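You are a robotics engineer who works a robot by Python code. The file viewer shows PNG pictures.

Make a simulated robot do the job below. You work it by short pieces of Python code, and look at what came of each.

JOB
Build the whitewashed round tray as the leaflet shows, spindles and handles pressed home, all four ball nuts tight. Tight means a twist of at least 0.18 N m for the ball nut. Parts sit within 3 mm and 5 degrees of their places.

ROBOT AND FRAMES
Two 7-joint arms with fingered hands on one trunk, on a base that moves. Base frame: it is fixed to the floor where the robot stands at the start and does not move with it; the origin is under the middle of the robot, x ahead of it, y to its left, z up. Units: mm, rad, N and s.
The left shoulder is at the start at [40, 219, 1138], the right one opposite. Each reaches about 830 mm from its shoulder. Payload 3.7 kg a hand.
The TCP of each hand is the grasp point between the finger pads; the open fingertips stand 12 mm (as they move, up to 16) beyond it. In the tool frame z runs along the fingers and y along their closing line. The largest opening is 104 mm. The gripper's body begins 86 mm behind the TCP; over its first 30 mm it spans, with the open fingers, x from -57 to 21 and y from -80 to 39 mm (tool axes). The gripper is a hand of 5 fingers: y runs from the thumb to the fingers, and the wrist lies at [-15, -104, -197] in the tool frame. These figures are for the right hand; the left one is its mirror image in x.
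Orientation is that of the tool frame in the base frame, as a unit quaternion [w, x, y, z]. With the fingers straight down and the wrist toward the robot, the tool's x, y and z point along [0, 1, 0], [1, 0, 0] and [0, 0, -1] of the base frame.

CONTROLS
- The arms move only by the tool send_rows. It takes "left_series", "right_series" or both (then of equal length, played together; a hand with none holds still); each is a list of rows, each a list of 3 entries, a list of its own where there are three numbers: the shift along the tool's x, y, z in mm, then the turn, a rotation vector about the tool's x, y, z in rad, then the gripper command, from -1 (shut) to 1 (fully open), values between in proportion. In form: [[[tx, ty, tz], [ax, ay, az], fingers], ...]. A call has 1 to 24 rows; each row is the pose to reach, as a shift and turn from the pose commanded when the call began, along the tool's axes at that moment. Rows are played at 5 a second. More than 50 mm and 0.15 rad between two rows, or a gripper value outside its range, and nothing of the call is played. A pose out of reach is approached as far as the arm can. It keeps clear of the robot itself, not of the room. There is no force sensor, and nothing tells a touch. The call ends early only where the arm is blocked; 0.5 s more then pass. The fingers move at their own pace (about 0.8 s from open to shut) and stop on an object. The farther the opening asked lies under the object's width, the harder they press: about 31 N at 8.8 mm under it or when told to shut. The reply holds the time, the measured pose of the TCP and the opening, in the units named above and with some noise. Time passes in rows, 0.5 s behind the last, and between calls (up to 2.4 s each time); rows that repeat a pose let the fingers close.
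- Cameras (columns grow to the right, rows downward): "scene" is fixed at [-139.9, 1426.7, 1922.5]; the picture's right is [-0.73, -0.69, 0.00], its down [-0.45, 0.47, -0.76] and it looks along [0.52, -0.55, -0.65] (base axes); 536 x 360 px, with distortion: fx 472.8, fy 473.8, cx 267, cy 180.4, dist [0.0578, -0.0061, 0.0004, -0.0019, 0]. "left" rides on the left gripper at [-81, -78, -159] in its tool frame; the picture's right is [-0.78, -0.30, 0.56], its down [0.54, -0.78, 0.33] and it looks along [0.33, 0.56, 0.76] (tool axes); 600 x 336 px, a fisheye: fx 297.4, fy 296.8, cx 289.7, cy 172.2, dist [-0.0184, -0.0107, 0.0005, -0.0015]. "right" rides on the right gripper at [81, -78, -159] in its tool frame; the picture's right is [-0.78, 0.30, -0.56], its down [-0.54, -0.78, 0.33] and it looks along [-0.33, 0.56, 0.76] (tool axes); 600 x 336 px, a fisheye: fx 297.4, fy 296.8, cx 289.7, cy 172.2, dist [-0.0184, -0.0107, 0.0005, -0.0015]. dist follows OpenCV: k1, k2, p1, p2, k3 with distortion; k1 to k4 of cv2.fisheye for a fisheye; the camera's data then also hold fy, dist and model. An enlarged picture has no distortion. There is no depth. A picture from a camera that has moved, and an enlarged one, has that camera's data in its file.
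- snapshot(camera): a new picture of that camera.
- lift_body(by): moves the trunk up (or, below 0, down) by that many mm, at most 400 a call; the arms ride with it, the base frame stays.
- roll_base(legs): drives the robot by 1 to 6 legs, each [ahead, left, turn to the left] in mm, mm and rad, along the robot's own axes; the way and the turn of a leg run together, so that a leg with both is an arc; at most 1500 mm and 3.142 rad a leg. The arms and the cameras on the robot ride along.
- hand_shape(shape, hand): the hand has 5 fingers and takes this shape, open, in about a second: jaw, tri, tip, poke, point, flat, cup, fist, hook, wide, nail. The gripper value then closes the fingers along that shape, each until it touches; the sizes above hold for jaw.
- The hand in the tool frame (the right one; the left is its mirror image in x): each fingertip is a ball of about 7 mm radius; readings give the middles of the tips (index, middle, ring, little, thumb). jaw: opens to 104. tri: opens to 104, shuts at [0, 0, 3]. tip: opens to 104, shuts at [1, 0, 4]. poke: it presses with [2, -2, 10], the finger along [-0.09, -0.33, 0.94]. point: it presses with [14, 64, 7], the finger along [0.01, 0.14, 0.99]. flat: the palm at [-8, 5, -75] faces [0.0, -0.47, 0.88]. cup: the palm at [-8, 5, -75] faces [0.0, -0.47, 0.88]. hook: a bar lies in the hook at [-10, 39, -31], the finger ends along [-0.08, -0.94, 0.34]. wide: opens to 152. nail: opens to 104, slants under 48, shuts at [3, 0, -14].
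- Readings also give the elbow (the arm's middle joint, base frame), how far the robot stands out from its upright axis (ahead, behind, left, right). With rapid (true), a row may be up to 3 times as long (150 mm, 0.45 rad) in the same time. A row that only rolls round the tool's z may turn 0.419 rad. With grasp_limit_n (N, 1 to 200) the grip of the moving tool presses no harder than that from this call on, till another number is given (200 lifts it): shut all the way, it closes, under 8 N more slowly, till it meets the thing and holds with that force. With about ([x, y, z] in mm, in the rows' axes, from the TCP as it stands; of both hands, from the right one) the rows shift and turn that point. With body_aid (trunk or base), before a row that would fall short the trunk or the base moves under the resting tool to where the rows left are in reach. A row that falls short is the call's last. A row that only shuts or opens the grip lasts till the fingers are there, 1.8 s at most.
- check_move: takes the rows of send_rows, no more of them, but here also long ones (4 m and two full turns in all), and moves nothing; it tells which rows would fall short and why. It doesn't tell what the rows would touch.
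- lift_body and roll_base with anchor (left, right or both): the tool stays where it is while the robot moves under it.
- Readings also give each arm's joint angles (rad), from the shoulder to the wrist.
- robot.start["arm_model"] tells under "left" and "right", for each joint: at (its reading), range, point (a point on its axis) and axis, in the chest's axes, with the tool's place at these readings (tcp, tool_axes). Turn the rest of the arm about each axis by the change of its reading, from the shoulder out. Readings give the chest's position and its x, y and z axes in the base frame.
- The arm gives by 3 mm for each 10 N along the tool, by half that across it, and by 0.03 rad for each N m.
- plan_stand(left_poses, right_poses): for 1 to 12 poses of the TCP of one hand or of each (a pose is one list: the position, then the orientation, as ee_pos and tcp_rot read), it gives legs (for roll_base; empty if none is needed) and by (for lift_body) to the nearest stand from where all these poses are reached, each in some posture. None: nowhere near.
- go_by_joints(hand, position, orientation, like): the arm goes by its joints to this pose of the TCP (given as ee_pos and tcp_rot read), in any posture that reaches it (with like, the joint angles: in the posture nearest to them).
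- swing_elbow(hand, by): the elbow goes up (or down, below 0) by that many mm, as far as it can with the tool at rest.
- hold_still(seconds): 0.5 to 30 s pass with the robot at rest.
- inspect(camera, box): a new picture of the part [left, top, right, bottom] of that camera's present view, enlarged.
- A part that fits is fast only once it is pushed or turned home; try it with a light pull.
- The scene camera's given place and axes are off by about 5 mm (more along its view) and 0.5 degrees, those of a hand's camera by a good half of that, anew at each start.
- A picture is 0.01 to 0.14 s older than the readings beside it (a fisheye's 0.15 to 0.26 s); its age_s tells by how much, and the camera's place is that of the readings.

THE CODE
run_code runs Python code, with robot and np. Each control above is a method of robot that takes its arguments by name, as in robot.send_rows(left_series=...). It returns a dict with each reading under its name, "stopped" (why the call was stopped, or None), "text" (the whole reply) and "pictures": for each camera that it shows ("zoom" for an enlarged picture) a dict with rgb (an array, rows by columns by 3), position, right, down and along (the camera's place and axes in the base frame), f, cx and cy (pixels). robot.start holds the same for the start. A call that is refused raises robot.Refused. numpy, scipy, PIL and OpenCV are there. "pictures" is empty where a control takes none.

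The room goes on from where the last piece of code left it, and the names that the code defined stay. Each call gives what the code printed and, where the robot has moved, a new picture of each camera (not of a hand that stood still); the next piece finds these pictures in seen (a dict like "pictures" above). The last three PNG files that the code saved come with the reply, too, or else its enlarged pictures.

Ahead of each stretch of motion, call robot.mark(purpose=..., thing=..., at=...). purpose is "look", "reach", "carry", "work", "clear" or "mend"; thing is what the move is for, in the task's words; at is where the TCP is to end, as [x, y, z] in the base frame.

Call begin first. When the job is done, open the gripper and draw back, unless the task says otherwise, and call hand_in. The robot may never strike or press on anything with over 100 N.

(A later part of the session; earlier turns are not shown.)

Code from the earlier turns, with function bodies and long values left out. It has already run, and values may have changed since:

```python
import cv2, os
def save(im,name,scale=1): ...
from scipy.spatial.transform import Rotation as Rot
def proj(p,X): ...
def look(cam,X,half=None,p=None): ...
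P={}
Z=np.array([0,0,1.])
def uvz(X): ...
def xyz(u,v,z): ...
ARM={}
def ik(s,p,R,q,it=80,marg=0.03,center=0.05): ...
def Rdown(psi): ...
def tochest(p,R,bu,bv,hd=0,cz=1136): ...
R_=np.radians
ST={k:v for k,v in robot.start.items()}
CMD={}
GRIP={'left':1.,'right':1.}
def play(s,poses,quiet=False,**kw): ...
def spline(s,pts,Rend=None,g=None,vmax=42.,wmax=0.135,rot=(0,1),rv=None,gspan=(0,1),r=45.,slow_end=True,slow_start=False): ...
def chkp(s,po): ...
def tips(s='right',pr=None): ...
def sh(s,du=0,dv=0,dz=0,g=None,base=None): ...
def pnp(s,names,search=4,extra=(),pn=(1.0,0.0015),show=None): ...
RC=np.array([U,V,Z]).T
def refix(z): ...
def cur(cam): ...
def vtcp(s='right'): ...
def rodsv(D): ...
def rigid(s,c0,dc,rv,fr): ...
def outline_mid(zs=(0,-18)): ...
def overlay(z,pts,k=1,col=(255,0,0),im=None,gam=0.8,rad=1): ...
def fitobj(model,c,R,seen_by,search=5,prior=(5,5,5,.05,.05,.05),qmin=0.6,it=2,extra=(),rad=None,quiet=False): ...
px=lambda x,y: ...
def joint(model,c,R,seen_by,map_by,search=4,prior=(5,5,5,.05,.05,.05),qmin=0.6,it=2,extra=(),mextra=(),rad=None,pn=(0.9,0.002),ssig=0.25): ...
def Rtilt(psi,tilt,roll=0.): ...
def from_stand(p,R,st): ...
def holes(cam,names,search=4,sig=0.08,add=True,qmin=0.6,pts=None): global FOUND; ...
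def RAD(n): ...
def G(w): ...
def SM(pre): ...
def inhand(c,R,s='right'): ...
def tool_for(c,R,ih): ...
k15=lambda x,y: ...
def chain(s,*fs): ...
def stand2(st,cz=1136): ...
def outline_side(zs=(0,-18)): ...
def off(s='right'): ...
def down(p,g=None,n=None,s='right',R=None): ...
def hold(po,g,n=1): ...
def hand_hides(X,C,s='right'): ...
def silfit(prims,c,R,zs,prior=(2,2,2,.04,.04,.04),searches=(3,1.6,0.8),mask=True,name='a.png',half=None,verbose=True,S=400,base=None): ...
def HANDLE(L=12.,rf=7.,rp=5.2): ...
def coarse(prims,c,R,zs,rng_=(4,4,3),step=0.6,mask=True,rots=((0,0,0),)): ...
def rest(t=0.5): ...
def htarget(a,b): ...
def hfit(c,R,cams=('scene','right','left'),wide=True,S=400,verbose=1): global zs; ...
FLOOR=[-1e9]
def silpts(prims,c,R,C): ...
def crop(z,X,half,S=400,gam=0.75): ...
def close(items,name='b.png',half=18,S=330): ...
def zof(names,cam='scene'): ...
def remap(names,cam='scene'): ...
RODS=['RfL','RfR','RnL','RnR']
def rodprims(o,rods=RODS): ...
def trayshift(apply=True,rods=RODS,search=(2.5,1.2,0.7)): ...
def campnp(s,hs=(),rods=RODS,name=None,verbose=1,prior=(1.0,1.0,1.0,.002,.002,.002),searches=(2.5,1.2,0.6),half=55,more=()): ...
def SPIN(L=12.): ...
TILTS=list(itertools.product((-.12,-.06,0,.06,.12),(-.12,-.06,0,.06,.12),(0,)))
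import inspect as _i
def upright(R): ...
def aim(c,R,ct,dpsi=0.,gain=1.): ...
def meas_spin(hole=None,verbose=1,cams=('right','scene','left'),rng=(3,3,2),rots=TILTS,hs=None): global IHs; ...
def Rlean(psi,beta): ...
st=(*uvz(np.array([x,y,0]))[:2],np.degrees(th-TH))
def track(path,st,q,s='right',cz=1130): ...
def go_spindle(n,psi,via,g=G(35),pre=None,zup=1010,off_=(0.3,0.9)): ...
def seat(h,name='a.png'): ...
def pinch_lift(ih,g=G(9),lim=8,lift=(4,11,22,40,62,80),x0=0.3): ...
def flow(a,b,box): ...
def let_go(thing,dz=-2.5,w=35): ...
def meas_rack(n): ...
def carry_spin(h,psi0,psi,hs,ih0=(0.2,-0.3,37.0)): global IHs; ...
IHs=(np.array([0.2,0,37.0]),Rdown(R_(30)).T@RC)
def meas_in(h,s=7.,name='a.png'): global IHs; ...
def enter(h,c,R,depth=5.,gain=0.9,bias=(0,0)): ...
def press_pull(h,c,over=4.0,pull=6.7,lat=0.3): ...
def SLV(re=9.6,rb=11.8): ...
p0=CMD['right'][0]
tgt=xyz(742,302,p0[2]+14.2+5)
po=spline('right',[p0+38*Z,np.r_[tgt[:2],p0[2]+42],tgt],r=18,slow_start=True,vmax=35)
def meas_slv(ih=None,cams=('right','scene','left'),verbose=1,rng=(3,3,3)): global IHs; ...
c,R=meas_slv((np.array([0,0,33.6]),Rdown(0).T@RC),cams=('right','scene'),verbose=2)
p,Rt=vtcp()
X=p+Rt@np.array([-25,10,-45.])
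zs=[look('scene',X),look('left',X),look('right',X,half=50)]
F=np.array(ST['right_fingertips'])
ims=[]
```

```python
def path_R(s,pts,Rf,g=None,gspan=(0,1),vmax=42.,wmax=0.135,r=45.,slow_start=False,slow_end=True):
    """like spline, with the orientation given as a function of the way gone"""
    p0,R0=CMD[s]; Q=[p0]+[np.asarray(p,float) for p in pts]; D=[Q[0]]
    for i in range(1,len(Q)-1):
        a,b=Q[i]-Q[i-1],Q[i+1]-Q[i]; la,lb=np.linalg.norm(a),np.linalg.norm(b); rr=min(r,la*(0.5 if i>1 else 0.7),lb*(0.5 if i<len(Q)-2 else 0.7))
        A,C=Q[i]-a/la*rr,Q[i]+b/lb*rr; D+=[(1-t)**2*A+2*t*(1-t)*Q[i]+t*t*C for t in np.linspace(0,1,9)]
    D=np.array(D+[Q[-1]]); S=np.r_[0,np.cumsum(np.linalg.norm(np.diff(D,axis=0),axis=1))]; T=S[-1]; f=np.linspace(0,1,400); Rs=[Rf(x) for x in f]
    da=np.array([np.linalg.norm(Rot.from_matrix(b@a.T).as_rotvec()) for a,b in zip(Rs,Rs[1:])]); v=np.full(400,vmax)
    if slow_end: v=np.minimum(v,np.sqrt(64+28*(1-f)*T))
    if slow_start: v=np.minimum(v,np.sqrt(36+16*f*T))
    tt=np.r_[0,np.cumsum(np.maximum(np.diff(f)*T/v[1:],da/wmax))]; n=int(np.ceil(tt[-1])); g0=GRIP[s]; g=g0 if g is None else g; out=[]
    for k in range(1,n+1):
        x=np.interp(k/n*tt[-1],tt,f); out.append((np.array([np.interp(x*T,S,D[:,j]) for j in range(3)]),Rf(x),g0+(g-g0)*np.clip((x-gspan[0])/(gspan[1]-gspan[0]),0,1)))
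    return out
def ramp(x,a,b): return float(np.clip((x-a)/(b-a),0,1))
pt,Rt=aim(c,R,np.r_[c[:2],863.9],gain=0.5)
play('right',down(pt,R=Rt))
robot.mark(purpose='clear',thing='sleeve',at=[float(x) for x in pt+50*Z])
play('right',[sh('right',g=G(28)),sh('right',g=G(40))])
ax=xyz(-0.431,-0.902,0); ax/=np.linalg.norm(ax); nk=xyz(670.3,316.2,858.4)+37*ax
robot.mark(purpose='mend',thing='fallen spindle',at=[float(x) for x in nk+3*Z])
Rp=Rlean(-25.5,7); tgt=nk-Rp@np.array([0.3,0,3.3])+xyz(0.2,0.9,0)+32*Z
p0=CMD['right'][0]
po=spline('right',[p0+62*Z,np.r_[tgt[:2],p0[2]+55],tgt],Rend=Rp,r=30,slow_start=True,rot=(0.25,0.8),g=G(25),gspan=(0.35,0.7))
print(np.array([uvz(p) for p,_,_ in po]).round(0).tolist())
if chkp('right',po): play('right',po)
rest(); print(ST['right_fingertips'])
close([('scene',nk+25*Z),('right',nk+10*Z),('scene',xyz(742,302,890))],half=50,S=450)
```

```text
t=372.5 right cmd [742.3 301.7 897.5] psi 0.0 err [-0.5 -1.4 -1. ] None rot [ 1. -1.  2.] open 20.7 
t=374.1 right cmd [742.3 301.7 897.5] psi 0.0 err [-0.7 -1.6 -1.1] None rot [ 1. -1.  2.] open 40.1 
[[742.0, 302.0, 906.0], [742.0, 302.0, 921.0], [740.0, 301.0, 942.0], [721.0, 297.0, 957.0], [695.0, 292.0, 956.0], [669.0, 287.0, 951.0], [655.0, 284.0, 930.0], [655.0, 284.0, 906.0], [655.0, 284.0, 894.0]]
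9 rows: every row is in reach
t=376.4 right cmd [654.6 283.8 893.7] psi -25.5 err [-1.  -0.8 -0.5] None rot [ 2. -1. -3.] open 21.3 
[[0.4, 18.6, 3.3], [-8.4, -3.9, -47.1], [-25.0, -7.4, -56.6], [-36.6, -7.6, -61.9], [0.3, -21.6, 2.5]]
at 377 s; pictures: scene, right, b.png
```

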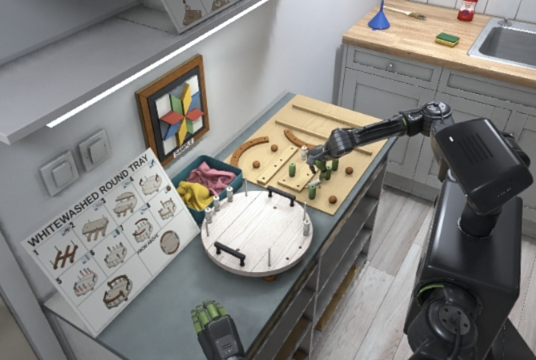

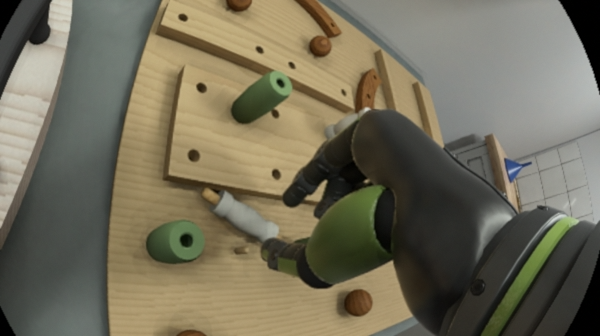

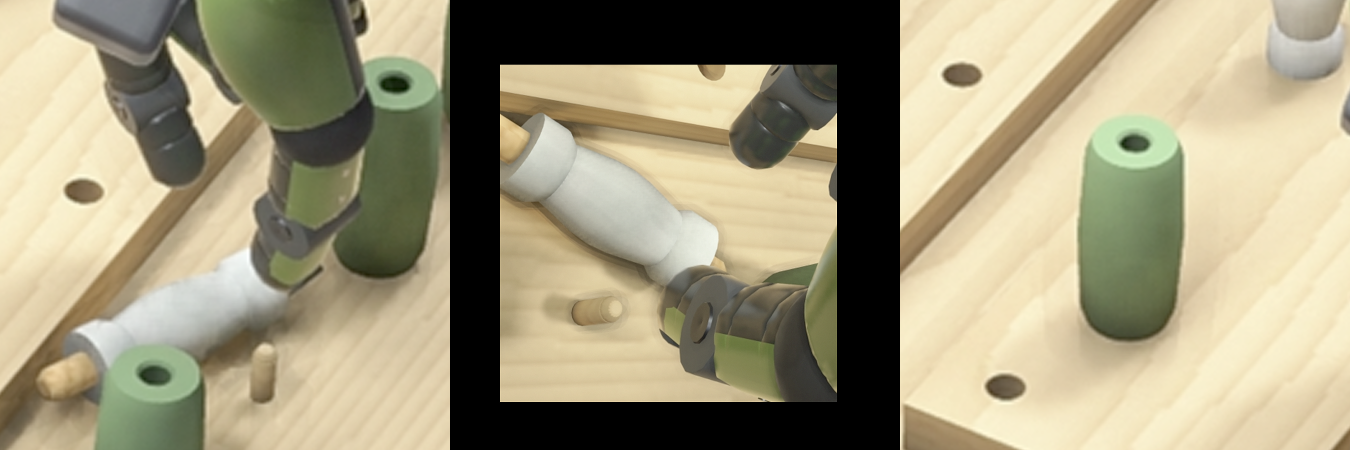

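```python
pnp('right',['G1'])
FLOOR[0]=-1e9
Rf=np.array([np.cross(Z,ax),Z,ax]).T; cf=xyz(670.3,316.2,858.4)
zs=[look('right',cf+24*ax,half=55),look('scene',cf+24*ax)]
cf,Rf=silfit(SPIN(),cf,Rf,zs,prior=(2,2,0.1,.002,.002,.05),mask=True,name='b.png',verbose=2,searches=(2,1.2,0.7))
ax=Rf[:,2]; print('axis',uvz(ax).round(3),'head',uvz(cf+46.4*ax).round(1))
zs=[look('right',xyz(636.9,294.3,856),half=40),look('scene',xyz(636.9,294.3,856))]
PEG=[('p','cyl',0,0,2.7,1,11)]
cp,Rp_=silfit(PEG,xyz(636.9,294.3,849.3),RC,zs,prior=(1,1,0.1,.002,.002,.001),mask=False,name='c.png',verbose=2,searches=(1.5,1.0))
d=cp-cf; print('peg s,lat',d@ax,np.linalg.norm((d-(d@ax)*ax)[:2]))
c0=xyz(742,301,863.5); zs=[look('right',c0+25*Z,half=55),look('scene',c0+25*Z)]
c,R=silfit(SLV(),c0,RC,zs,prior=(2,2,0.3,.005,.005,.001),name=None); P['G2']=c+49.7*Z
for h in ['TN4']:
    row=[]
    for psi in range(90,151,10):
        p=P[h]+46*Z; path=[(p,Rlean(psi*min(1,f*1.5),100*max(0,f*1.5-0.5))) for f in np.linspace(0,1,12)]
        row.append((psi,)+track(path,st,np.array(ST['right_joint angles']))[:3])
    print(h,row)
```

```text
right pnp n=1 maxres 0.0 tcp [653.7 283.2 893.1] minus cmd [-0.9 -0.6 -0.6] [ 5.2 -0.  -2.6]
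fit [670.05 316.84 859.5 ] tilt(u,v) mrad [-417. -909.] x-axis deg -24.62 sd [0.18 0.33 0.47] [3. 2. 4.]
   right {'tp': (3, 0.15), 'tf': (14, 0.14), 'head': (11, -0.09), 'belly': (8, 0.24), 'base': (10, -0.11), 'bb': (26, 0.02), 'pin': (22, 0.03), 'tip': (8, -0.18)}
   scene {'tf': (13, -0.01), 'head': (14, -0.13), 'belly': (7, 0.03), 'base': (5, 0.0), 'bb': (21, -0.22), 'pin': (22, 0.01), 'tip': (8, -0.03)}
axis [-0.42 -0.91  0.  ] head [650.7 274.7 859.5]
fit [636.86 294.6  849.3 ] tilt(u,v) mrad [0. 0.] x-axis deg -0.00 sd [0.19 0.76 0.1 ] [2. 2. 1.]
   right {'p': (24, 0.05)}
   scene {'p': (23, -0.04)}
peg s,lat 34.035754192297595 20.90602414550581
fit [741.33 300.62 863.37] tilt(u,v) mrad [-5.  4.] x-axis deg 0.00 sd [0.28 0.29 0.38] [5. 5. 1.]
TN4 [(90, 0, 0.26, 3), (100, 0, 0.25, 3), (110, 0, 0.28, 3), (120, 0, 0.34, 3), (130, 0, 0.43, 3), (140, 0, 0.16, 6), (150, 0, 0.15, 6)]
at 377 s; pictures: b.png, c.png
```

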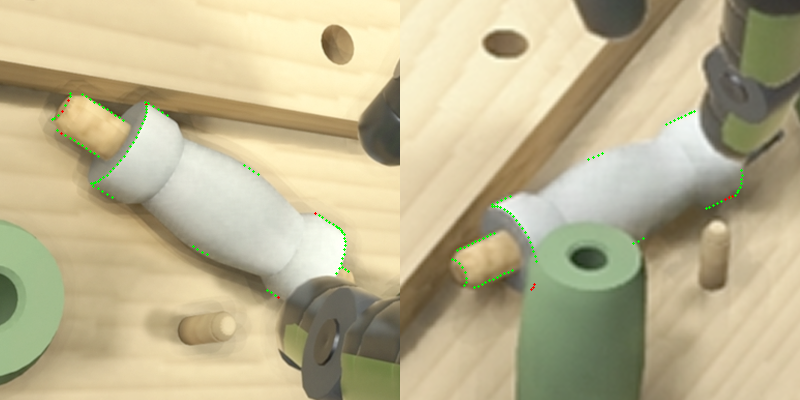

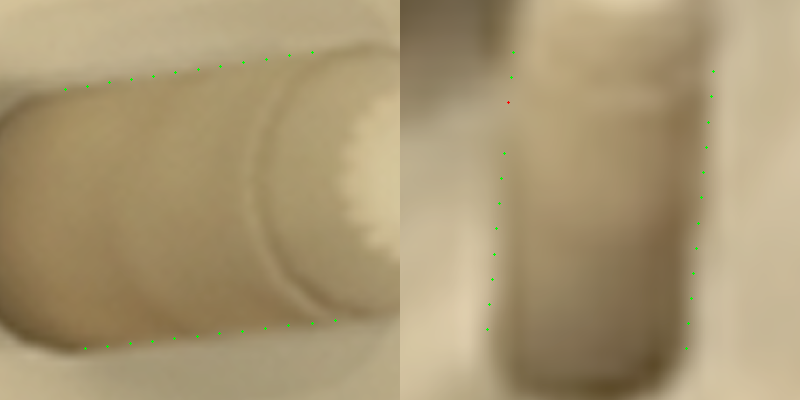

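```python
Rp=Rlean(-25,10); hd=xyz(650.6,274.2,858.2); tgt=hd-Rp@np.array([0.35,-1.2,3.0])-xyz(-0.9,-0.6,-0.6)
p0=CMD['right'][0]; g=GRIP['right']
po=[(np.r_[(p0+(tgt-p0)*0.75)[:2],p0[2]-6],Rlean(-25.2,9),g),(np.r_[tgt[:2],p0[2]-16],Rp,g),(tgt+6*Z,Rp,g),(tgt,Rp,g)]
play('right',po); rest()
print([uvz(t).round(1) for t in tips()[[0,4]]])
close([('scene',hd+15*Z),('right',hd+8*Z),('scene',P['G3']-5*Z)],half=32,S=450)
```

```text
t=378.1 right cmd [652.7 274.5 861.8] psi -25.0 err [-1.2 -1.5  0.9] None rot [-0. -3.  1.] open 23.8 
[array([668.3, 266.1, 859.5]), array([631.9, 283.1, 860.2])]
at 379 s; pictures: scene, right, b.png
```

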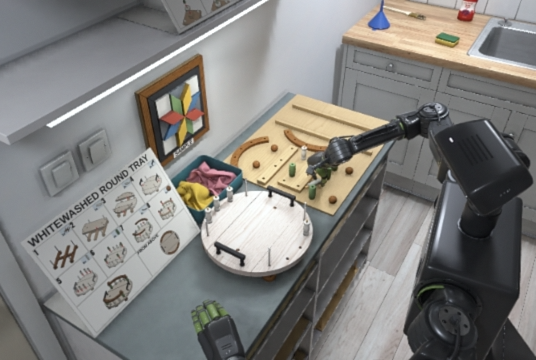

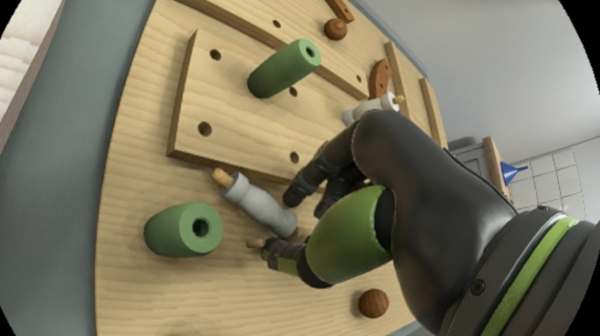

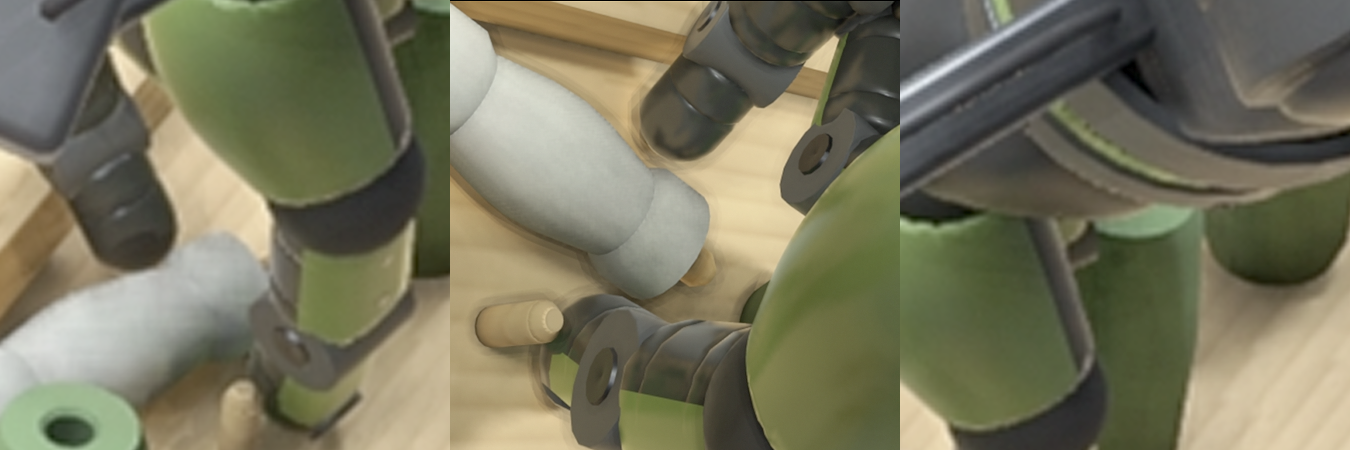

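```python
pnp('right',['G1','G2'])
Rf=np.array([np.cross(Z,ax),Z,ax]).T; cf=xyz(670.2,316.3,858.4)
zs=[look('right',cf+24*ax,half=55)]
c1,R1=silfit(SPIN(),cf,Rf,zs,prior=(2,2,2,.002,.002,.05),mask=True,name='b.png',verbose=2,searches=(2,1.2,0.7))
p,Rt=vtcp(); print('head in hand',(Rt.T@(c1+46.4*R1[:,2]-p)).round(2),'axis',(Rt.T@R1[:,2]).round(3),np.array(ST['right_fingertips'])[[0,4]].tolist())
zs=[look('right',cf+24*ax,half=55),look('scene',cf+24*ax)]
c1,R1=silfit(SPIN(),cf,Rf,zs,prior=(2,2,2,.002,.002,.05),mask=True,name='c.png',verbose=2,searches=(2,1.2,0.7))
print('head in hand',(Rt.T@(c1+46.4*R1[:,2]-p)).round(2))
```

```text
right pnp n=2 maxres 0.4 tcp [651.6 274.5 862.6] minus cmd [-1.1  0.   0.7] [ 3.4 -2.8 -2.3]
fit [670.2 316.3 858.4] tilt(u,v) mrad [-417. -909.] x-axis deg -24.62 sd [0.44 0.86 1.44] [2. 2. 7.]
   right {'tp': (3, 0.0), 'tf': (30, 0.5), 'head': (14, 0.3), 'belly': (8, 0.25), 'base': (10, 0.27), 'bb': (26, 0.05), 'pin': (22, 0.0), 'tip': (8, 0.05)}
head in hand [ 0.09 -0.47  4.17] axis [-0.99  0.01  0.17] [[0.4, 18.6, 3.3], [0.3, -21.6, 2.5]]
fit [670.2 316.3 858.4] tilt(u,v) mrad [-417. -909.] x-axis deg -24.62 sd [0.26 0.47 0.58] [2. 2. 6.]
   right {'tp': (3, 0.0), 'tf': (30, 0.5), 'head': (14, 0.3), 'belly': (8, 0.25), 'base': (10, 0.3), 'bb': (26, 0.05), 'pin': (22, 0.0), 'tip': (8, 0.05)}
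   scene {'tp': (4, 0.17), 'tf': (18, 0.28), 'head': (10, 0.2), 'belly': (7, 0.25), 'base': (5, 0.3), 'bb': (19, -0.05), 'pin': (22, 0.07), 'tip': (8, -0.0)}
head in hand [ 0.09 -0.47  4.17]
at 379 s; pictures: b.png, c.png
```

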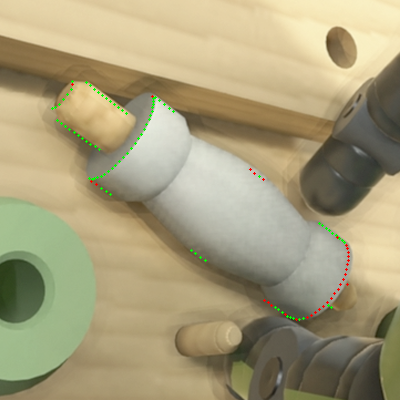

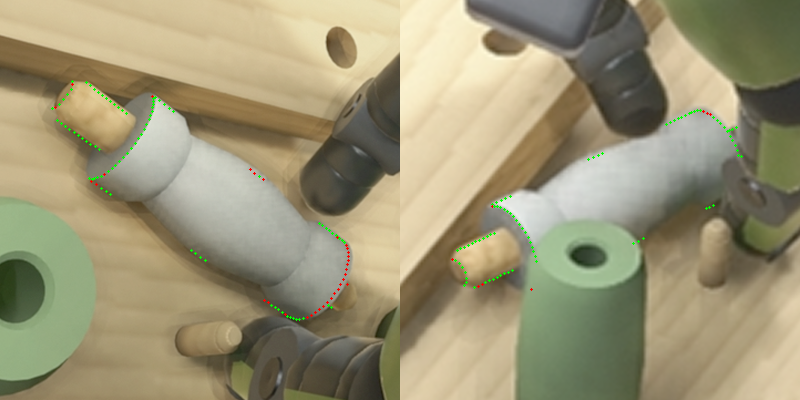

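```python
src=_i.getsource(silfit).replace("    for sr in searches:\n","    x[np.abs(x)<1e-7]=0\n    for sr in searches:\n",1); exec(src,globals())
p,Rc=CMD['right']; p1=p+Rc@np.array([-0.3,0,0])-1.3*Z
play('right',[(p1,Rc,GRIP['right']),(p1,Rc,G(11)),(p1,Rc,G(11))],grasp_limit_n=8)
print(np.array(ST['right_fingertips'])[[0,4]].tolist())
close([('scene',hd+10*Z),('right',hd+8*Z)],half=32,S=450,name='c.png')
assert 14<ST['right_opening']<22
robot.mark(purpose='carry',thing='spindle',at=[float(x) for x in P['TN4']+46*Z])
play('right',[sh('right',dz=d) for d in(4,12,24,42,62,80)]); rest()
p,Rt=vtcp(); IHs=(Rt.T@(cf-p1)+np.array([0,0,0.]),Rt.T@Rf); IHs=(np.array([0.3,-0.3,3.0])-46.4*IHs[1][:,2],IHs[1])
c,R=meas_spin(verbose=2,rots=[(a,b,d) for a in(-.1,0,.1) for b in(-.1,0,.1) for d in(-.1,-.05,0,.05,.1)],cams=('right','scene','left'))
print('axis in hand',IHs[1][:,2].round(3),'head',inhand(c+46.4*R[:,2],R)[0].round(2))
```

```text
t=379.6 right cmd [652.5 274.2 860.6] psi -25.0 err [ 0.4 -2.1  1.3] None rot [ 1. -5.  1.] open 13.2 
[[0.4, 13.8, 3.7], [0.1, -14.6, 3.6]]
Traceback (most recent call last):
  File "code165", line 7, in <module>
    assert 14<ST['right_opening']<22
           ^^^^^^^^^^^^^^^^^^^^^^^^^
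AssertionError
at 380 s; pictures: scene, right, c.png
```

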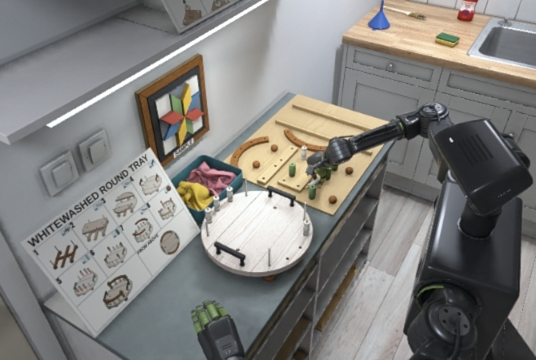

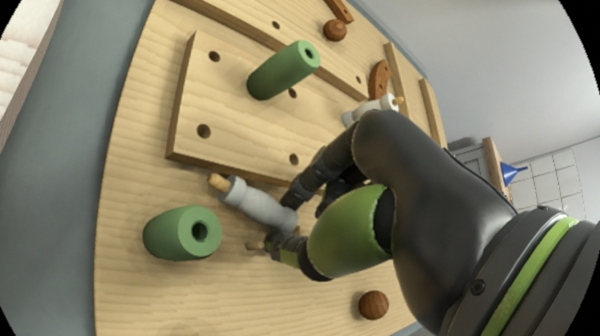

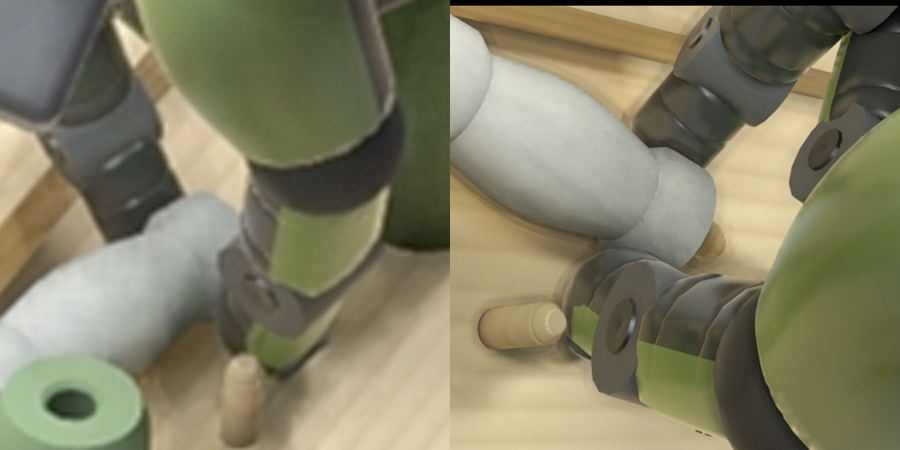

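```python
rest(); pnp('right',['G1','G2'])
zs=[look('right',cf+24*ax,half=55),look('scene',cf+24*ax)]
c1,R1=coarse(SPIN(),cf+xyz(0,0,0.5),Rf,zs,rng_=(5,4,3),step=0.7,rots=[(a*0.9,-a*0.42,t) for a in(-.1,-.05,0,.05) for t in np.arange(-.15,.16,.05)])
c1,R1=silfit(SPIN(),c1,R1,zs,prior=(2,2,2,.05,.05,.05),mask=True,name='c.png',verbose=2,searches=(2,1.2,0.7))
p,Rt=vtcp(); print('head in hand',(Rt.T@(c1+46.4*R1[:,2]-p)).round(2),'axis',(Rt.T@R1[:,2]).round(3),uvz(R1[:,2]).round(3),np.array(ST['right_fingertips'])[[0,4]].tolist(),ST['right_opening'])
```

```text
right pnp n=2 maxres 0.6 tcp [652.9 273.5 862.6] minus cmd [ 0.4 -0.6  2. ] [ 0.6 -5.3 -2.1]
fit [669.08 317.22 858.59] tilt(u,v) mrad [-310. -950.] x-axis deg -18.07 sd [0.24 0.47 0.6 ] [19. 51. 10.]
   right {'tp': (2, 0.39), 'tf': (14, 0.03), 'belly': (8, 0.26), 'base': (10, -0.02), 'bb': (26, 0.06), 'pin': (22, 0.11), 'tip': (8, -0.01)}
   scene {'tp': (2, -0.35), 'tf': (12, -0.05), 'head': (1, -0.08), 'belly': (7, 0.14), 'base': (6, 0.04), 'bb': (20, -0.15), 'pin': (22, 0.08), 'tip': (8, -0.08)}
head in hand [0.91 1.77 3.06] axis [-0.98  0.12  0.15] [-0.31 -0.95  0.02] [[0.4, 13.8, 3.7], [0.1, -14.6, 3.6]] 13.2
at 380 s; pictures: scene, c.png
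```

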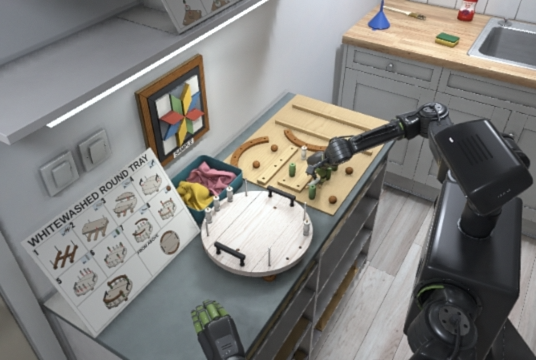

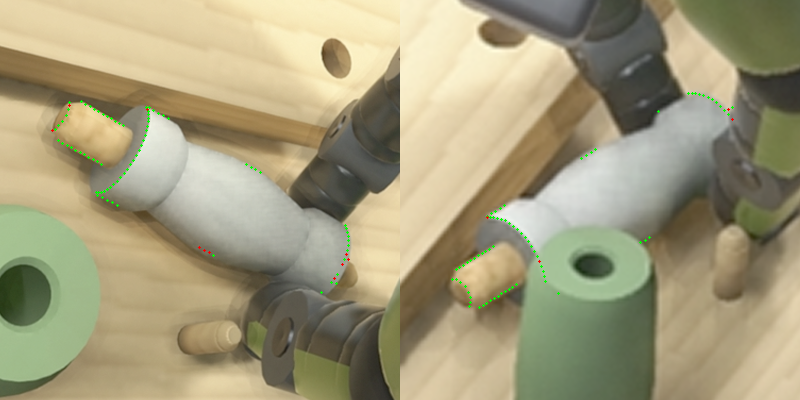

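```python
IHs=inhand(c1,R1)
robot.mark(purpose='carry',thing='spindle',at=[float(x) for x in P['TN4']+46*Z])
play('right',[sh('right',dz=d) for d in(4,11,20,28)]); rest()
ROT3=[(a,b,d) for a in(-.1,0,.1) for b in(-.1,0,.1) for d in(-.1,-.05,0,.05,.1)]
def meas_any(cams=('right','scene','left'),rots=ROT3,verbose=1,rng=(3,3,3),sg=46.4):
    global IHs
    p,Rt=vtcp(); c0=p+Rt@IHs[0]; R0=Rt@IHs[1]; X=c0+22*R0[:,2]
    zs=[z for z in (look(k,X,half=55 if k=='right' else None) for k in cams) if z is not None]
    c,R=coarse(SPIN(),c0,R0,zs,rng_=rng,rots=rots)
    c,R=silfit(SPIN(),c,R,zs,prior=(2,2,2,.06,.06,.06),verbose=verbose,searches=(2,1.2,0.7)); IHs=inhand(c,R)
    print('head in hand',inhand(c+sg*R[:,2],R)[0].round(2),'axis',IHs[1][:,2].round(3),'world',uvz(R[:,2]).round(3),np.array(ST['right_fingertips'])[[0,4]].tolist(),ST['right_opening']); return c,R
c,R=meas_any(('right','scene'),verbose=2)
```

```text
t=381.4 right cmd [652.5 274.2 888.6] psi -25.0 err [-0.  -0.5 -0.8] None rot [ 3. -1.  1.] open 12.3 
fit [669.09 317.78 884.52] tilt(u,v) mrad [-358. -933.] x-axis deg -20.95 sd [0.23 0.48 0.58] [25. 62.  6.]
   right {'tp': (4, 0.13), 'tf': (19, -0.05), 'head': (7, -0.05), 'belly': (8, 0.27), 'base': (10, -0.23), 'bb': (26, -0.03), 'pin': (22, 0.05), 'tip': (8, 0.1)}
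   scene {'tp': (3, 0.23), 'tf': (15, 0.15), 'head': (7, 0.18), 'belly': (8, 0.13), 'base': (10, -0.1), 'bb': (25, 0.01), 'pin': (21, 0.02), 'tip': (8, -0.01)}
head in hand [1.2  0.14 1.52] axis [-0.99  0.07  0.13] world [-0.36 -0.93  0.04] [[1.2, 13.5, 4.3], [1.7, -14.8, 2.6]] 12.3
at 382 s; pictures: scene, right, a.png
```

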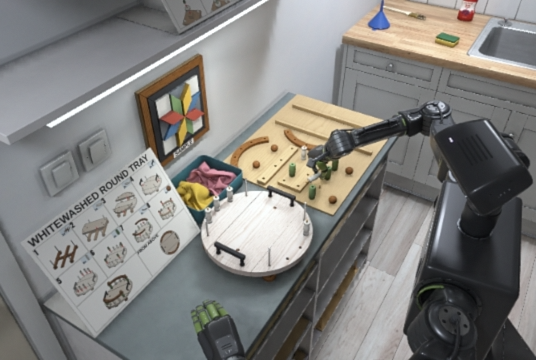

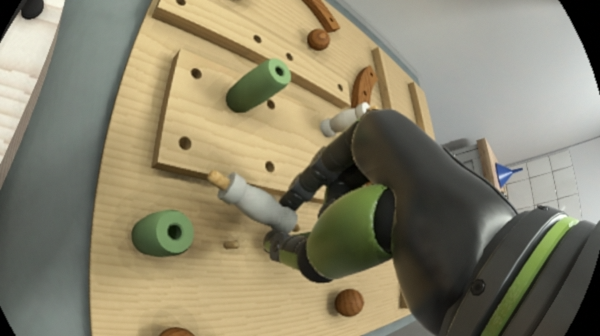

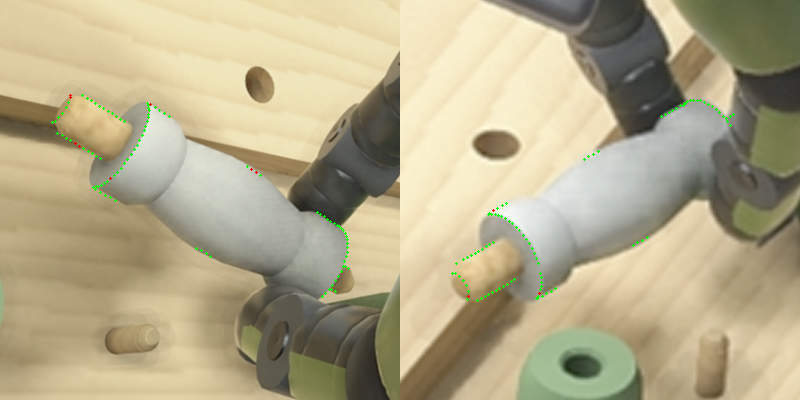

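```python
def hand_pts(w=18):
    h=w/2+7; caps=[((0,h,3),(0,max(h+14,.62*h+22),-14),8.5,'index'),((0,max(h+14,.62*h+22),-14),(0,max(h+18,.35*h+31),-36),9.5,'index'),((0,max(h+18,.35*h+31),-36),(0,18,-78),11,'index'),
      ((0,-h,3),(0,-h-16,-17),9.5,'thumb'),((0,-h-16,-17),(0,-44,-45),11,'thumb'),((0,-42,-50),(0,-38,-85),19,'thumbbase'),
      ((-9,2,-33),(-9,30,-33),8,'mid'),((-25,0,-40),(-25,28,-40),8,'ring'),((-38,0,-47),(-42,24,-47),8,'little'),((-10,25,-70),(-45,20,-75),14,'knuckles'),
      ((-15,-10,-100),(-15,-104,-197),42,'body'),((81,-78,-159),(81,-90,-175),32,'camera'),((81,-85,-165),(0,-90,-180),14,'bracket')]
    return [(np.array(a)+(np.array(b)-np.array(a))*f,r,n) for a,b,r,n in caps for f in np.linspace(0,1,5)]
OBS={}
def set_obs():
    OBS.clear()
    for n in RODS: OBS[n]=(np.r_[P[n][:2],895],P[n],3)
    for h in DONE: OBS[h]=(P[h],P[h]+48*Z,9); OBS[h+'p']=(P[h],P[h]+57*Z,3)
    for v in(737,461): OBS['handle%d'%v]=(xyz(635,v,927),xyz(755,v,927),10)
    for n in LOOSE: OBS[n]=(P[n]-45*Z,P[n]-5*Z,12)
DONE=['TF4','TF3','TF2','TN2']; LOOSE=['G1','G2','G3','G4','sS3']; set_obs()
def segd(X,a,b): t=np.clip((X-a)@(b-a)/((b-a)@(b-a)),0,1); return np.linalg.norm(X-a-t*(b-a))
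def clear(po,w=18,extra=(),skip=(),n=5):
    out={}; HP=hand_pts(w)+list(extra)
    for i,(p,R,g) in enumerate(po):
        for q,r,nm in HP:
            X=p+R@q; u=uvz(X); ds=[(segd(X,a,b)-r-ro,k) for k,(a,b,ro) in OBS.items() if k not in skip]
            ds.append((np.hypot(max(0,530-u[0]),max(0,u[2]-850))-r,'counter')); ds.append((np.hypot(max(0,np.hypot(u[0]-695,u[1]-599)-168),max(0,u[2]-895.6))-r,'tray'))
            for d,k in ds:
                if d<out.get((nm,k),(40,))[0]: out[(nm,k)]=(round(float(d)),i)
    print('closest:',sorted([(v,k) for k,v in out.items()])[:n])
a_h=IHs[1][:,2]
def fixR(R):
    w=R@a_h; k=np.cross(w,Z); return Rot.from_rotvec(k/np.linalg.norm(k)*np.arccos(w@Z)).as_matrix()
Rend=fixR(Rlean(118,97))@Rlean(118,97); dv=Rot.from_matrix(fixR(Rlean(118,97))).as_rotvec()
pt=P['TN4']+24*Z-Rend@IHs[0]
def Rf_(x):
    a=ramp(x,0.10,0.74); b=ramp(x,0.22,0.80); return Rot.from_rotvec(dv*b).as_matrix()@Rlean(-25+143*a,10+87*b)
p0=CMD['right'][0]
po=path_R('right',[np.r_[p0[:2],1000],xyz(610,430,1050),np.r_[pt[:2],1055],pt],Rf_,r=50)
print(np.array([uvz(p) for p,_,_ in po]).round(0).tolist())
sp=[(IHs[0]+s*a_h,9,'spindle') for s in(-6,10,25,45)]
clear(po,extra=sp,n=10); 
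q=np.array(ST['right_joint angles'])
for p,R,g in po:
    q,e,pts=ik('right',*tochest(p,R,st[0],st[1],R_(st[2]),1130),q,it=30); a=ARM['right']; m=np.minimum(q-a['lo'],a['hi']-q); print(round(e),m.min().round(2),m.argmin(),pts[3].round(0),end=' | ')
chkp('right',po)
```

```text
[[653.0, 274.0, 930.0], [652.0, 275.0, 957.0], [651.0, 278.0, 976.0], [649.0, 287.0, 993.0], [645.0, 301.0, 1006.0], [641.0, 315.0, 1013.0], [637.0, 330.0, 1018.0], [633.0, 344.0, 1023.0], [629.0, 359.0, 1027.0], [625.0, 374.0, 1032.0], [621.0, 389.0, 1037.0], [617.0, 404.0, 1041.0], [613.0, 420.0, 1045.0], [609.0, 435.0, 1047.0], [605.0, 451.0, 1049.0], [602.0, 466.0, 1051.0], [598.0, 482.0, 1051.0], [594.0, 498.0, 1052.0], [591.0, 514.0, 1052.0], [587.0, 529.0, 1052.0], [584.0, 545.0, 1053.0], [580.0, 560.0, 1053.0], [577.0, 576.0, 1053.0], [570.0, 603.0, 1054.0], [562.0, 639.0, 1043.0], [559.0, 652.0, 1007.0], [559.0, 652.0, 980.0], [559.0, 652.0, 967.0]]
closest: [((9, 27), ('spindle', 'tray')), ((28, 27), ('thumbbase', 'TN2')), ((32, 18), ('spindle', 'RnR')), ((32, 27), ('thumbbase', 'TN2p')), ((34, 0), ('index', 'G3')), ((34, 0), ('spindle', 'G1')), ((34, 0), ('spindle', 'G3')), ((34, 0), ('thumb', 'G3')), ((34, 27), ('thumb', 'TN2')), ((36, 27), ('camera', 'counter'))]
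0 0.45 5 [ 153. -518.   -6.] | 0 0.45 5 [ 145. -521.   -2.] | 0 0.5 3 [ 136. -524.    1.] | 0 0.48 3 [ 130. -526.    3.] | 0 0.47 3 [ 129. -526.    5.] | 0 0.43 3 [ 137. -524.    7.] | 0 0.38 3 [ 143. -522.   10.] | 0 0.34 3 [ 149. -519.   13.] | 0 0.29 3 [ 154. -518.   15.] | 0 0.24 3 [ 157. -516.   16.] | 0 0.18 3 [ 160. -515.   15.] | 0 0.13 3 [ 161. -515.   13.] | 0 0.08 3 [ 161. -515.    9.] | 0 0.04 3 [ 160. -515.    4.] | 19 0.03 3 [ 157. -517.   -4.] | 40 0.03 3 [ 151. -519.  -12.] | 57 0.03 3 [ 143. -521.  -20.] | 67 0.03 3 [ 134. -524.  -27.] | 66 0.03 3 [ 127. -525.  -34.] | 55 0.03 3 [ 122. -525.  -41.] | 31 0.03 3 [ 121. -525.  -49.] | 0 0.03 3 [ 122. -522.  -60.] | 0 0.09 3 [ 126. -518.  -74.] | 0 0.1 3 [ 136. -493. -133.] | 0 0.11 3 [ 157. -465. -167.] | 0 0.17 3 [ 145. -447. -197.] | 0 0.23 3 [ 127. -439. -214.] | 0 0.26 3 [ 118. -435. -222.] | 28 rows: right hand would fall short: row 14, 15, 16, 17, 18, 19, 20, 21, 22, 23, 24 (row 14: joint 4 at its end (1 is at the shoulder); short by 14.0 mm and 0.122 rad; another posture of the arm reaches the last pose; with body_aid the robot looks for a place from which the rows are in reach)
at 382 s; pictures: scene
```

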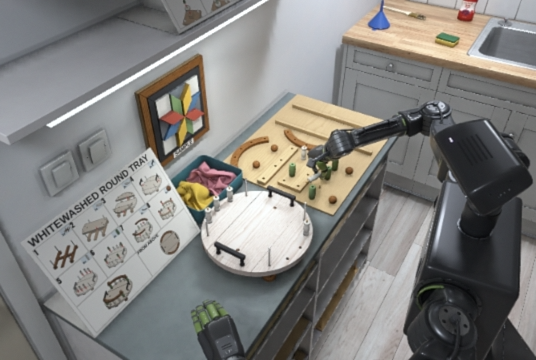

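```python
def ikpath(po,q=None,st_=None,cz=1130,s='right'):
    q=np.array(ST[s+'_joint angles']) if q is None else q; st_=st_ or st; out=[]
    for p,R,g in po:
        q,e,pts=ik(s,*tochest(p,R,st_[0],st_[1],R_(st_[2]),cz),q,it=30); a=ARM[s]; m=np.minimum(q-a['lo'],a['hi']-q); out.append((round(e),float(m.min().round(2)),int(m.argmin())))
    print('ik: worst err',max(o[0] for o in out),'least margin',min((o[1],o[2],i) for i,o in enumerate(out))); return q
for (w1,w2,a1,b0,b1) in [((685,470,1060),(630,655,1065),0.58,0.3,0.78),((690,450,1050),(640,660,1060),0.55,0.35,0.75),((680,470,1060),(620,660,1060),0.6,0.4,0.8)]:
    def Rf_(x):
        a=ramp(x,0.09,a1); b=ramp(x,b0,b1); return Rot.from_rotvec(dv*b).as_matrix()@Rlean(-25+143*a,10+87*b)
    po=path_R('right',[np.r_[p0[:2],1000],xyz(*w1),xyz(*w2),np.r_[pt[:2],1020],pt],Rf_,r=50)
    clear(po,extra=sp,n=6); ikpath(po); chkp('right',po)
```

```text
closest: [((5, 26), ('camera', 'TN2')), ((9, 30), ('spindle', 'tray')), ((11, 26), ('camera', 'TN2p')), ((20, 25), ('camera', 'RnR')), ((27, 26), ('camera', 'tray')), ((28, 30), ('thumbbase', 'TN2'))]
ik: worst err 0 least margin (0.19, 3, 28)
31 rows: every row is in reach
closest: [((-3, 27), ('camera', 'TN2')), ((3, 27), ('camera', 'TN2p')), ((7, 26), ('camera', 'RnR')), ((9, 31), ('spindle', 'tray')), ((20, 27), ('camera', 'tray')), ((23, 27), ('bracket', 'TN2'))]
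ik: worst err 0 least margin (0.19, 3, 29)
32 rows: every row is in reach
closest: [((7, 27), ('camera', 'TN2')), ((9, 31), ('spindle', 'tray')), ((12, 27), ('camera', 'TN2p')), ((27, 27), ('camera', 'tray')), ((28, 31), ('thumbbase', 'TN2')), ((32, 26), ('camera', 'RnR'))]
ik: worst err 0 least margin (0.19, 3, 29)
32 rows: every row is in reach
at 382 s; pictures: scene
```

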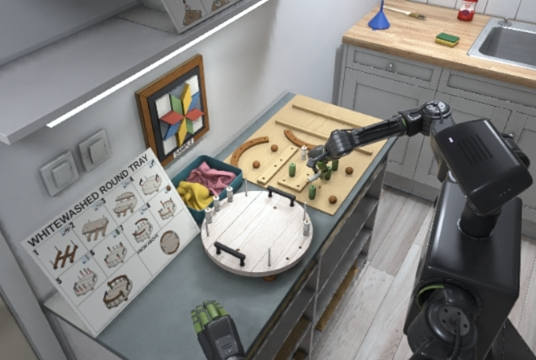

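```python
best=None
for (w1,w2,zc,a1,b0,b1) in [((680,470,1055),(615,660,1060),1030,0.6,0.42,0.9),((680,470,1050),(610,660,1055),1025,0.62,0.45,0.92),((675,470,1045),(600,660,1050),1020,0.62,0.45,0.93)]:
    def Rf_(x):
        a=ramp(x,0.09,a1); b=ramp(x,b0,b1); return Rot.from_rotvec(dv*b).as_matrix()@Rlean(-25+143*a,10+87*b)
    po=path_R('right',[np.r_[p0[:2],1000],xyz(*w1),xyz(*w2),np.r_[pt[:2],zc],pt],Rf_,r=50)
    clear(po,extra=sp,n=6); ikpath(po); ok=chkp('right',po)
    if best is None and ok: best=po
```

```text
closest: [((9, 30), ('spindle', 'tray')), ((28, 30), ('thumbbase', 'TN2')), ((32, 30), ('thumbbase', 'TN2p')), ((34, 0), ('index', 'G3')), ((34, 0), ('spindle', 'G1')), ((34, 0), ('spindle', 'G3'))]
ik: worst err 0 least margin (0.16, 3, 27)
31 rows: every row is in reach
closest: [((9, 30), ('spindle', 'tray')), ((28, 30), ('thumbbase', 'TN2')), ((32, 30), ('thumbbase', 'TN2p')), ((34, 0), ('index', 'G3')), ((34, 0), ('spindle', 'G1')), ((34, 0), ('spindle', 'G3'))]
ik: worst err 0 least margin (0.15, 3, 27)
31 rows: every row is in reach
closest: [((9, 30), ('spindle', 'tray')), ((28, 30), ('thumbbase', 'TN2')), ((32, 30), ('thumbbase', 'TN2p')), ((33, 0), ('thumb', 'G3')), ((34, 0), ('index', 'G3')), ((34, 0), ('spindle', 'G1'))]
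ik: worst err 0 least margin (0.14, 3, 27)
31 rows: every row is in reach
at 382 s; pictures: scene
```

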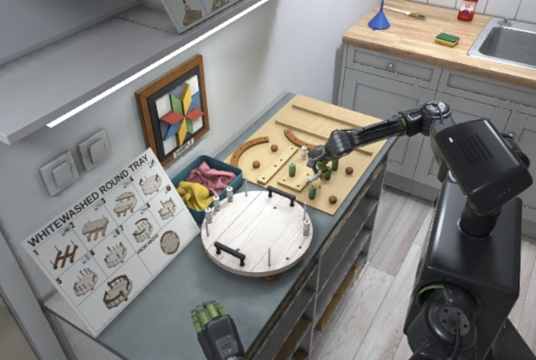

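```python
remap(['TN4','TN3'])
play('right',best[:8]); print(np.array(ST['right_fingertips'])[[0,4]].tolist())
assert ST['right_opening']>10.5 and ST['right_fingertips'][0][1]-ST['right_fingertips'][4][1]>26.3
play('right',best[8:]); rest()
print(uvz(np.array(ST['right_elbow'])).round(0),ST['right_joint angles'],ST['chest position'])
c,R=meas_any(verbose=2)
print('pin tip - hole',uvz(c-12*R[:,2]-P['TN4']).round(2))
```

```text
TN4 [0. 0.]; TN3 [ 0. -0.]; 
t=384.6 right cmd [ 661.7  339.6 1018.4] psi 26.0 err [-0.8 -1.  -1.3] None rot [ 3. -7. -1.] open 11.6 
[[1.2, 13.5, 4.3], [0.2, -13.9, 2.3]]
t=390.4 right cmd [559.2 652.3 966.9] psi 118.0 err [-0.2 -2.1  0.1] None rot [ 6.  0. -2.] open 10.9 
[306. 203. 906.] [0.262, 0.773, -0.806, 2.246, -0.028, -0.052, -0.843] [2.8, 629.1, 1131.6]
fit [562.7  653.97 921.63] tilt(u,v) mrad [-22. -39.] x-axis deg 125.15 sd [0.09 0.14 0.14] [ 6.  6. 61.]
   right {'tp': (6, -0.17), 'tf': (16, -0.55), 'belly': (8, 0.28), 'base': (10, -0.05), 'bb': (25, -0.43), 'pin': (21, 0.06), 'tip': (6, -0.05)}
   scene {'tp': (16, -0.0), 'tf': (34, 0.07), 'head': (14, -0.07), 'belly': (4, 0.0), 'base': (10, -0.12), 'bb': (26, -0.1), 'pin': (4, -0.12), 'tip': (2, -0.39)}
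   left {'tp': (13, 0.05), 'tf': (9, -0.03), 'head': (3, 0.3), 'belly': (8, 0.25), 'base': (10, -0.1), 'bb': (26, -0.1), 'pin': (18, -0.05), 'tip': (8, -0.37)}
head in hand [-0.61 -0.23  2.74] axis [-0.99  0.05  0.1 ] world [-0.02 -0.04  1.  ] [[0.2, 13.6, 3.4], [0.4, -15.4, 3.4]] 12.7
pin tip - hole [ 2.41  1.14 14.09]
at 391 s; pictures: scene, right, a.png
```

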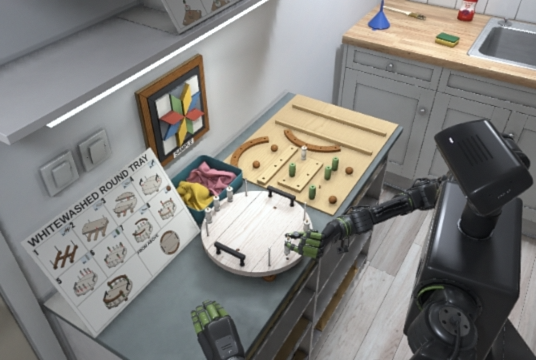

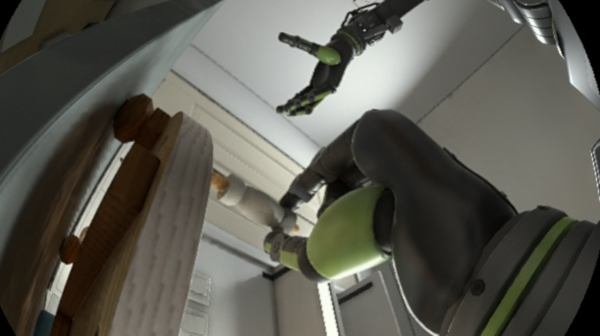

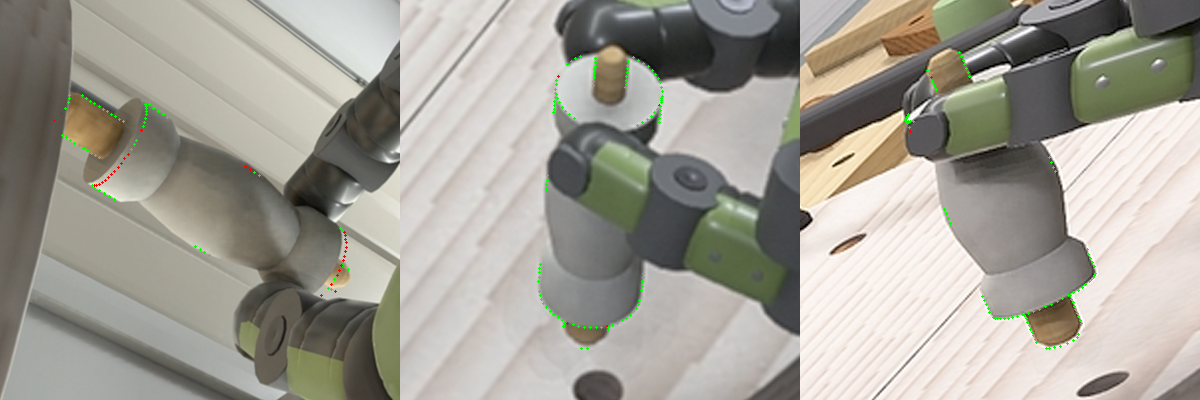

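```python
pt,Rt=aim(c,R,P['TN4']+14.5*Z,gain=0.9)
play('right',down(pt,R=Rt,n=3)); rest()
FLOOR[0]=895.7
c,R=meas_any(('scene','left'),verbose=2,rots=[(0,0,0)],rng=(2,2,2))
print('pin tip - hole',uvz(c-12*R[:,2]-P['TN4']).round(2))
```

```text
t=392.0 right cmd [557.9 653.3 955.4] psi 117.9 err [-0.6 -1.5  0.4] None rot [ 5. -0. -0.] open 12.4 
fit [560.16 653.86 910.58] tilt(u,v) mrad [ 1. -3.] x-axis deg 125.24 sd [0.24 0.42 0.25] [ 9.  5. 60.]
   scene {'tp': (16, 0.0), 'tf': (31, 0.09), 'head': (14, -0.08), 'base': (6, 0.05), 'bb': (26, 0.1), 'pin': (4, 0.07), 'tip': (2, -0.32)}
   left {'tp': (14, 0.1), 'tf': (7, -0.04), 'belly': (8, 0.25), 'base': (10, -0.07), 'bb': (26, -0.01), 'pin': (18, -0.05), 'tip': (8, -0.15)}
head in hand [-0.2   0.01  2.45] axis [-0.99  0.05  0.1 ] world [ 0. -0.  1.] [[0.3, 14.0, 5.2], [1.4, -14.8, 3.1]] 11.1
pin tip - hole [-0.4   0.6   3.04]
at 393 s; pictures: scene, right, a.png
```

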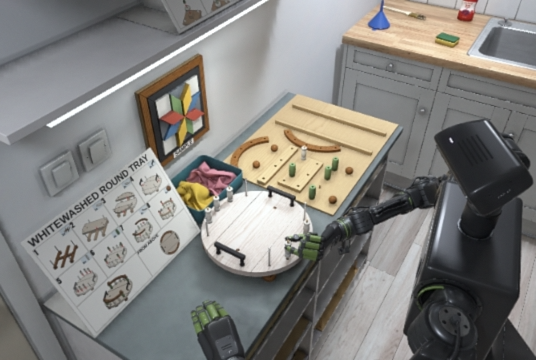

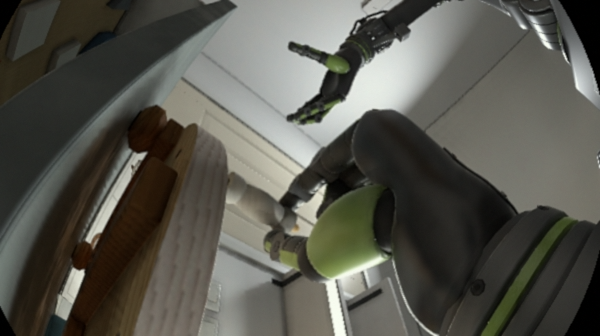

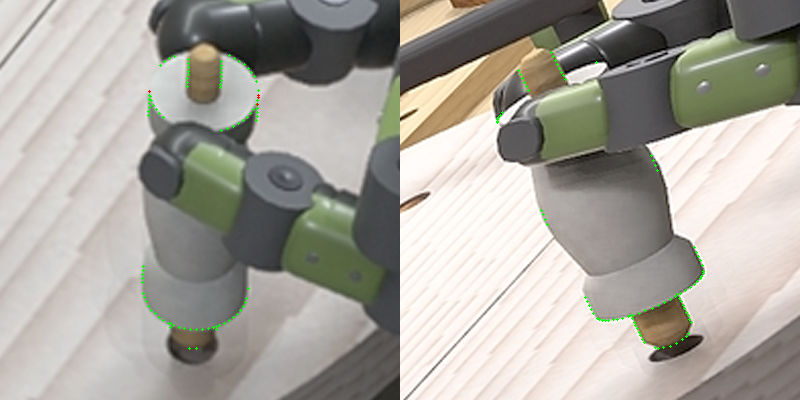

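```python
def meas_in(h,s=7.,name='a.png',cams=('right','scene','left')):
    global IHs
    X=P[h]+(s+22)*Z; FLOOR[0]=895.7
    zs=[z for z in(look(k,X,half=55 if k=='right' else None) for k in cams) if z is not None]
    c,R=coarse(SPIN(),P[h]+s*Z,RC,zs,rng_=(0.6,0.6,3),step=0.3)
    c,R=silfit(SPIN(),c,RC,zs,prior=(1,1,2,.04,.04,.001),searches=(1.8,1.1,0.7),verbose=1,name=name)
    print('base - hole',uvz(c-P[h]).round(2),'open',ST['right_opening']); IHs=inhand(c,R); return c,R
play('right',[sh('right',0.3,-0.4,-d) for d in(3,6.5,9)]); rest()
c,R=meas_in('TN4',6,cams=('scene','left'))
print(uvz(cur('right')['position']).round(0))
```

```text
t=393.6 right cmd [558.2 652.9 946.4] psi 117.9 err [-0.8 -2.1  1.3] None rot [ 6. -3. -2.] open 10.4 
fit [560.78 653.03 901.42] tilt(u,v) mrad [-4. -7.] x-axis deg -0.00 sd [0.24 0.41 0.25] [9. 6. 1.]
base - hole [ 0.23 -0.27  5.87] open 12.4
[463. 516. 848.]
at 394 s; pictures: scene, right, a.png
```

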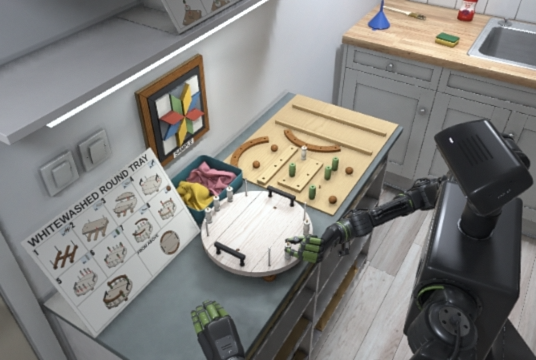

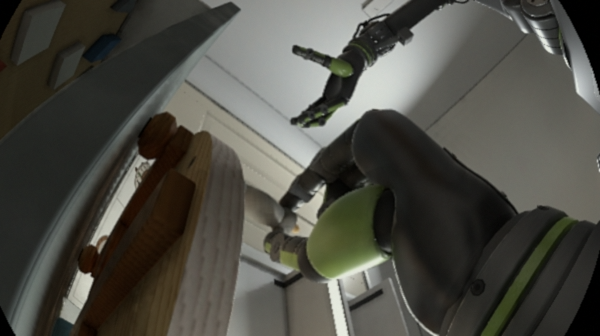

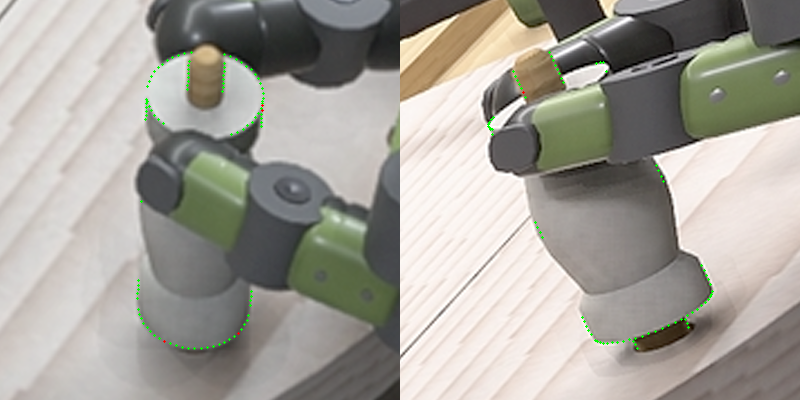

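```python
h='TN4'
robot.mark(purpose='work',thing='spindle',at=[float(x) for x in CMD['right'][0]-10*Z])
play('right',[sh('right',dz=-d) for d in(3.5,7,10)]); rest()
print(np.array(ST['right_fingertips'])[[0,4]].tolist())
c,R=meas_in('TN4',0.5,cams=('scene','left'))
Xs=P[h]+8*Z; zA=[look('scene',Xs),look('left',Xs)]
save(np.hstack([crop(z,Xs,20,400) for z in zA]),'b.png')
```

```text
t=395.2 right cmd [558.2 652.9 936.4] psi 117.9 err [ 0.5 -1.6  0.4] None rot [ 5. -0. -0.] open 13.0 
[[1.0, 11.3, 3.3], [0.5, -12.1, 2.8]]
fit [559.22 652.92 897.84] tilt(u,v) mrad [ 17. -28.] x-axis deg 0.01 sd [0.34 0.51 0.31] [11.  8.  1.]
base - hole [-1.33 -0.38  2.29] open 13.0
at 396 s; pictures: scene, right, a.png, b.png
```

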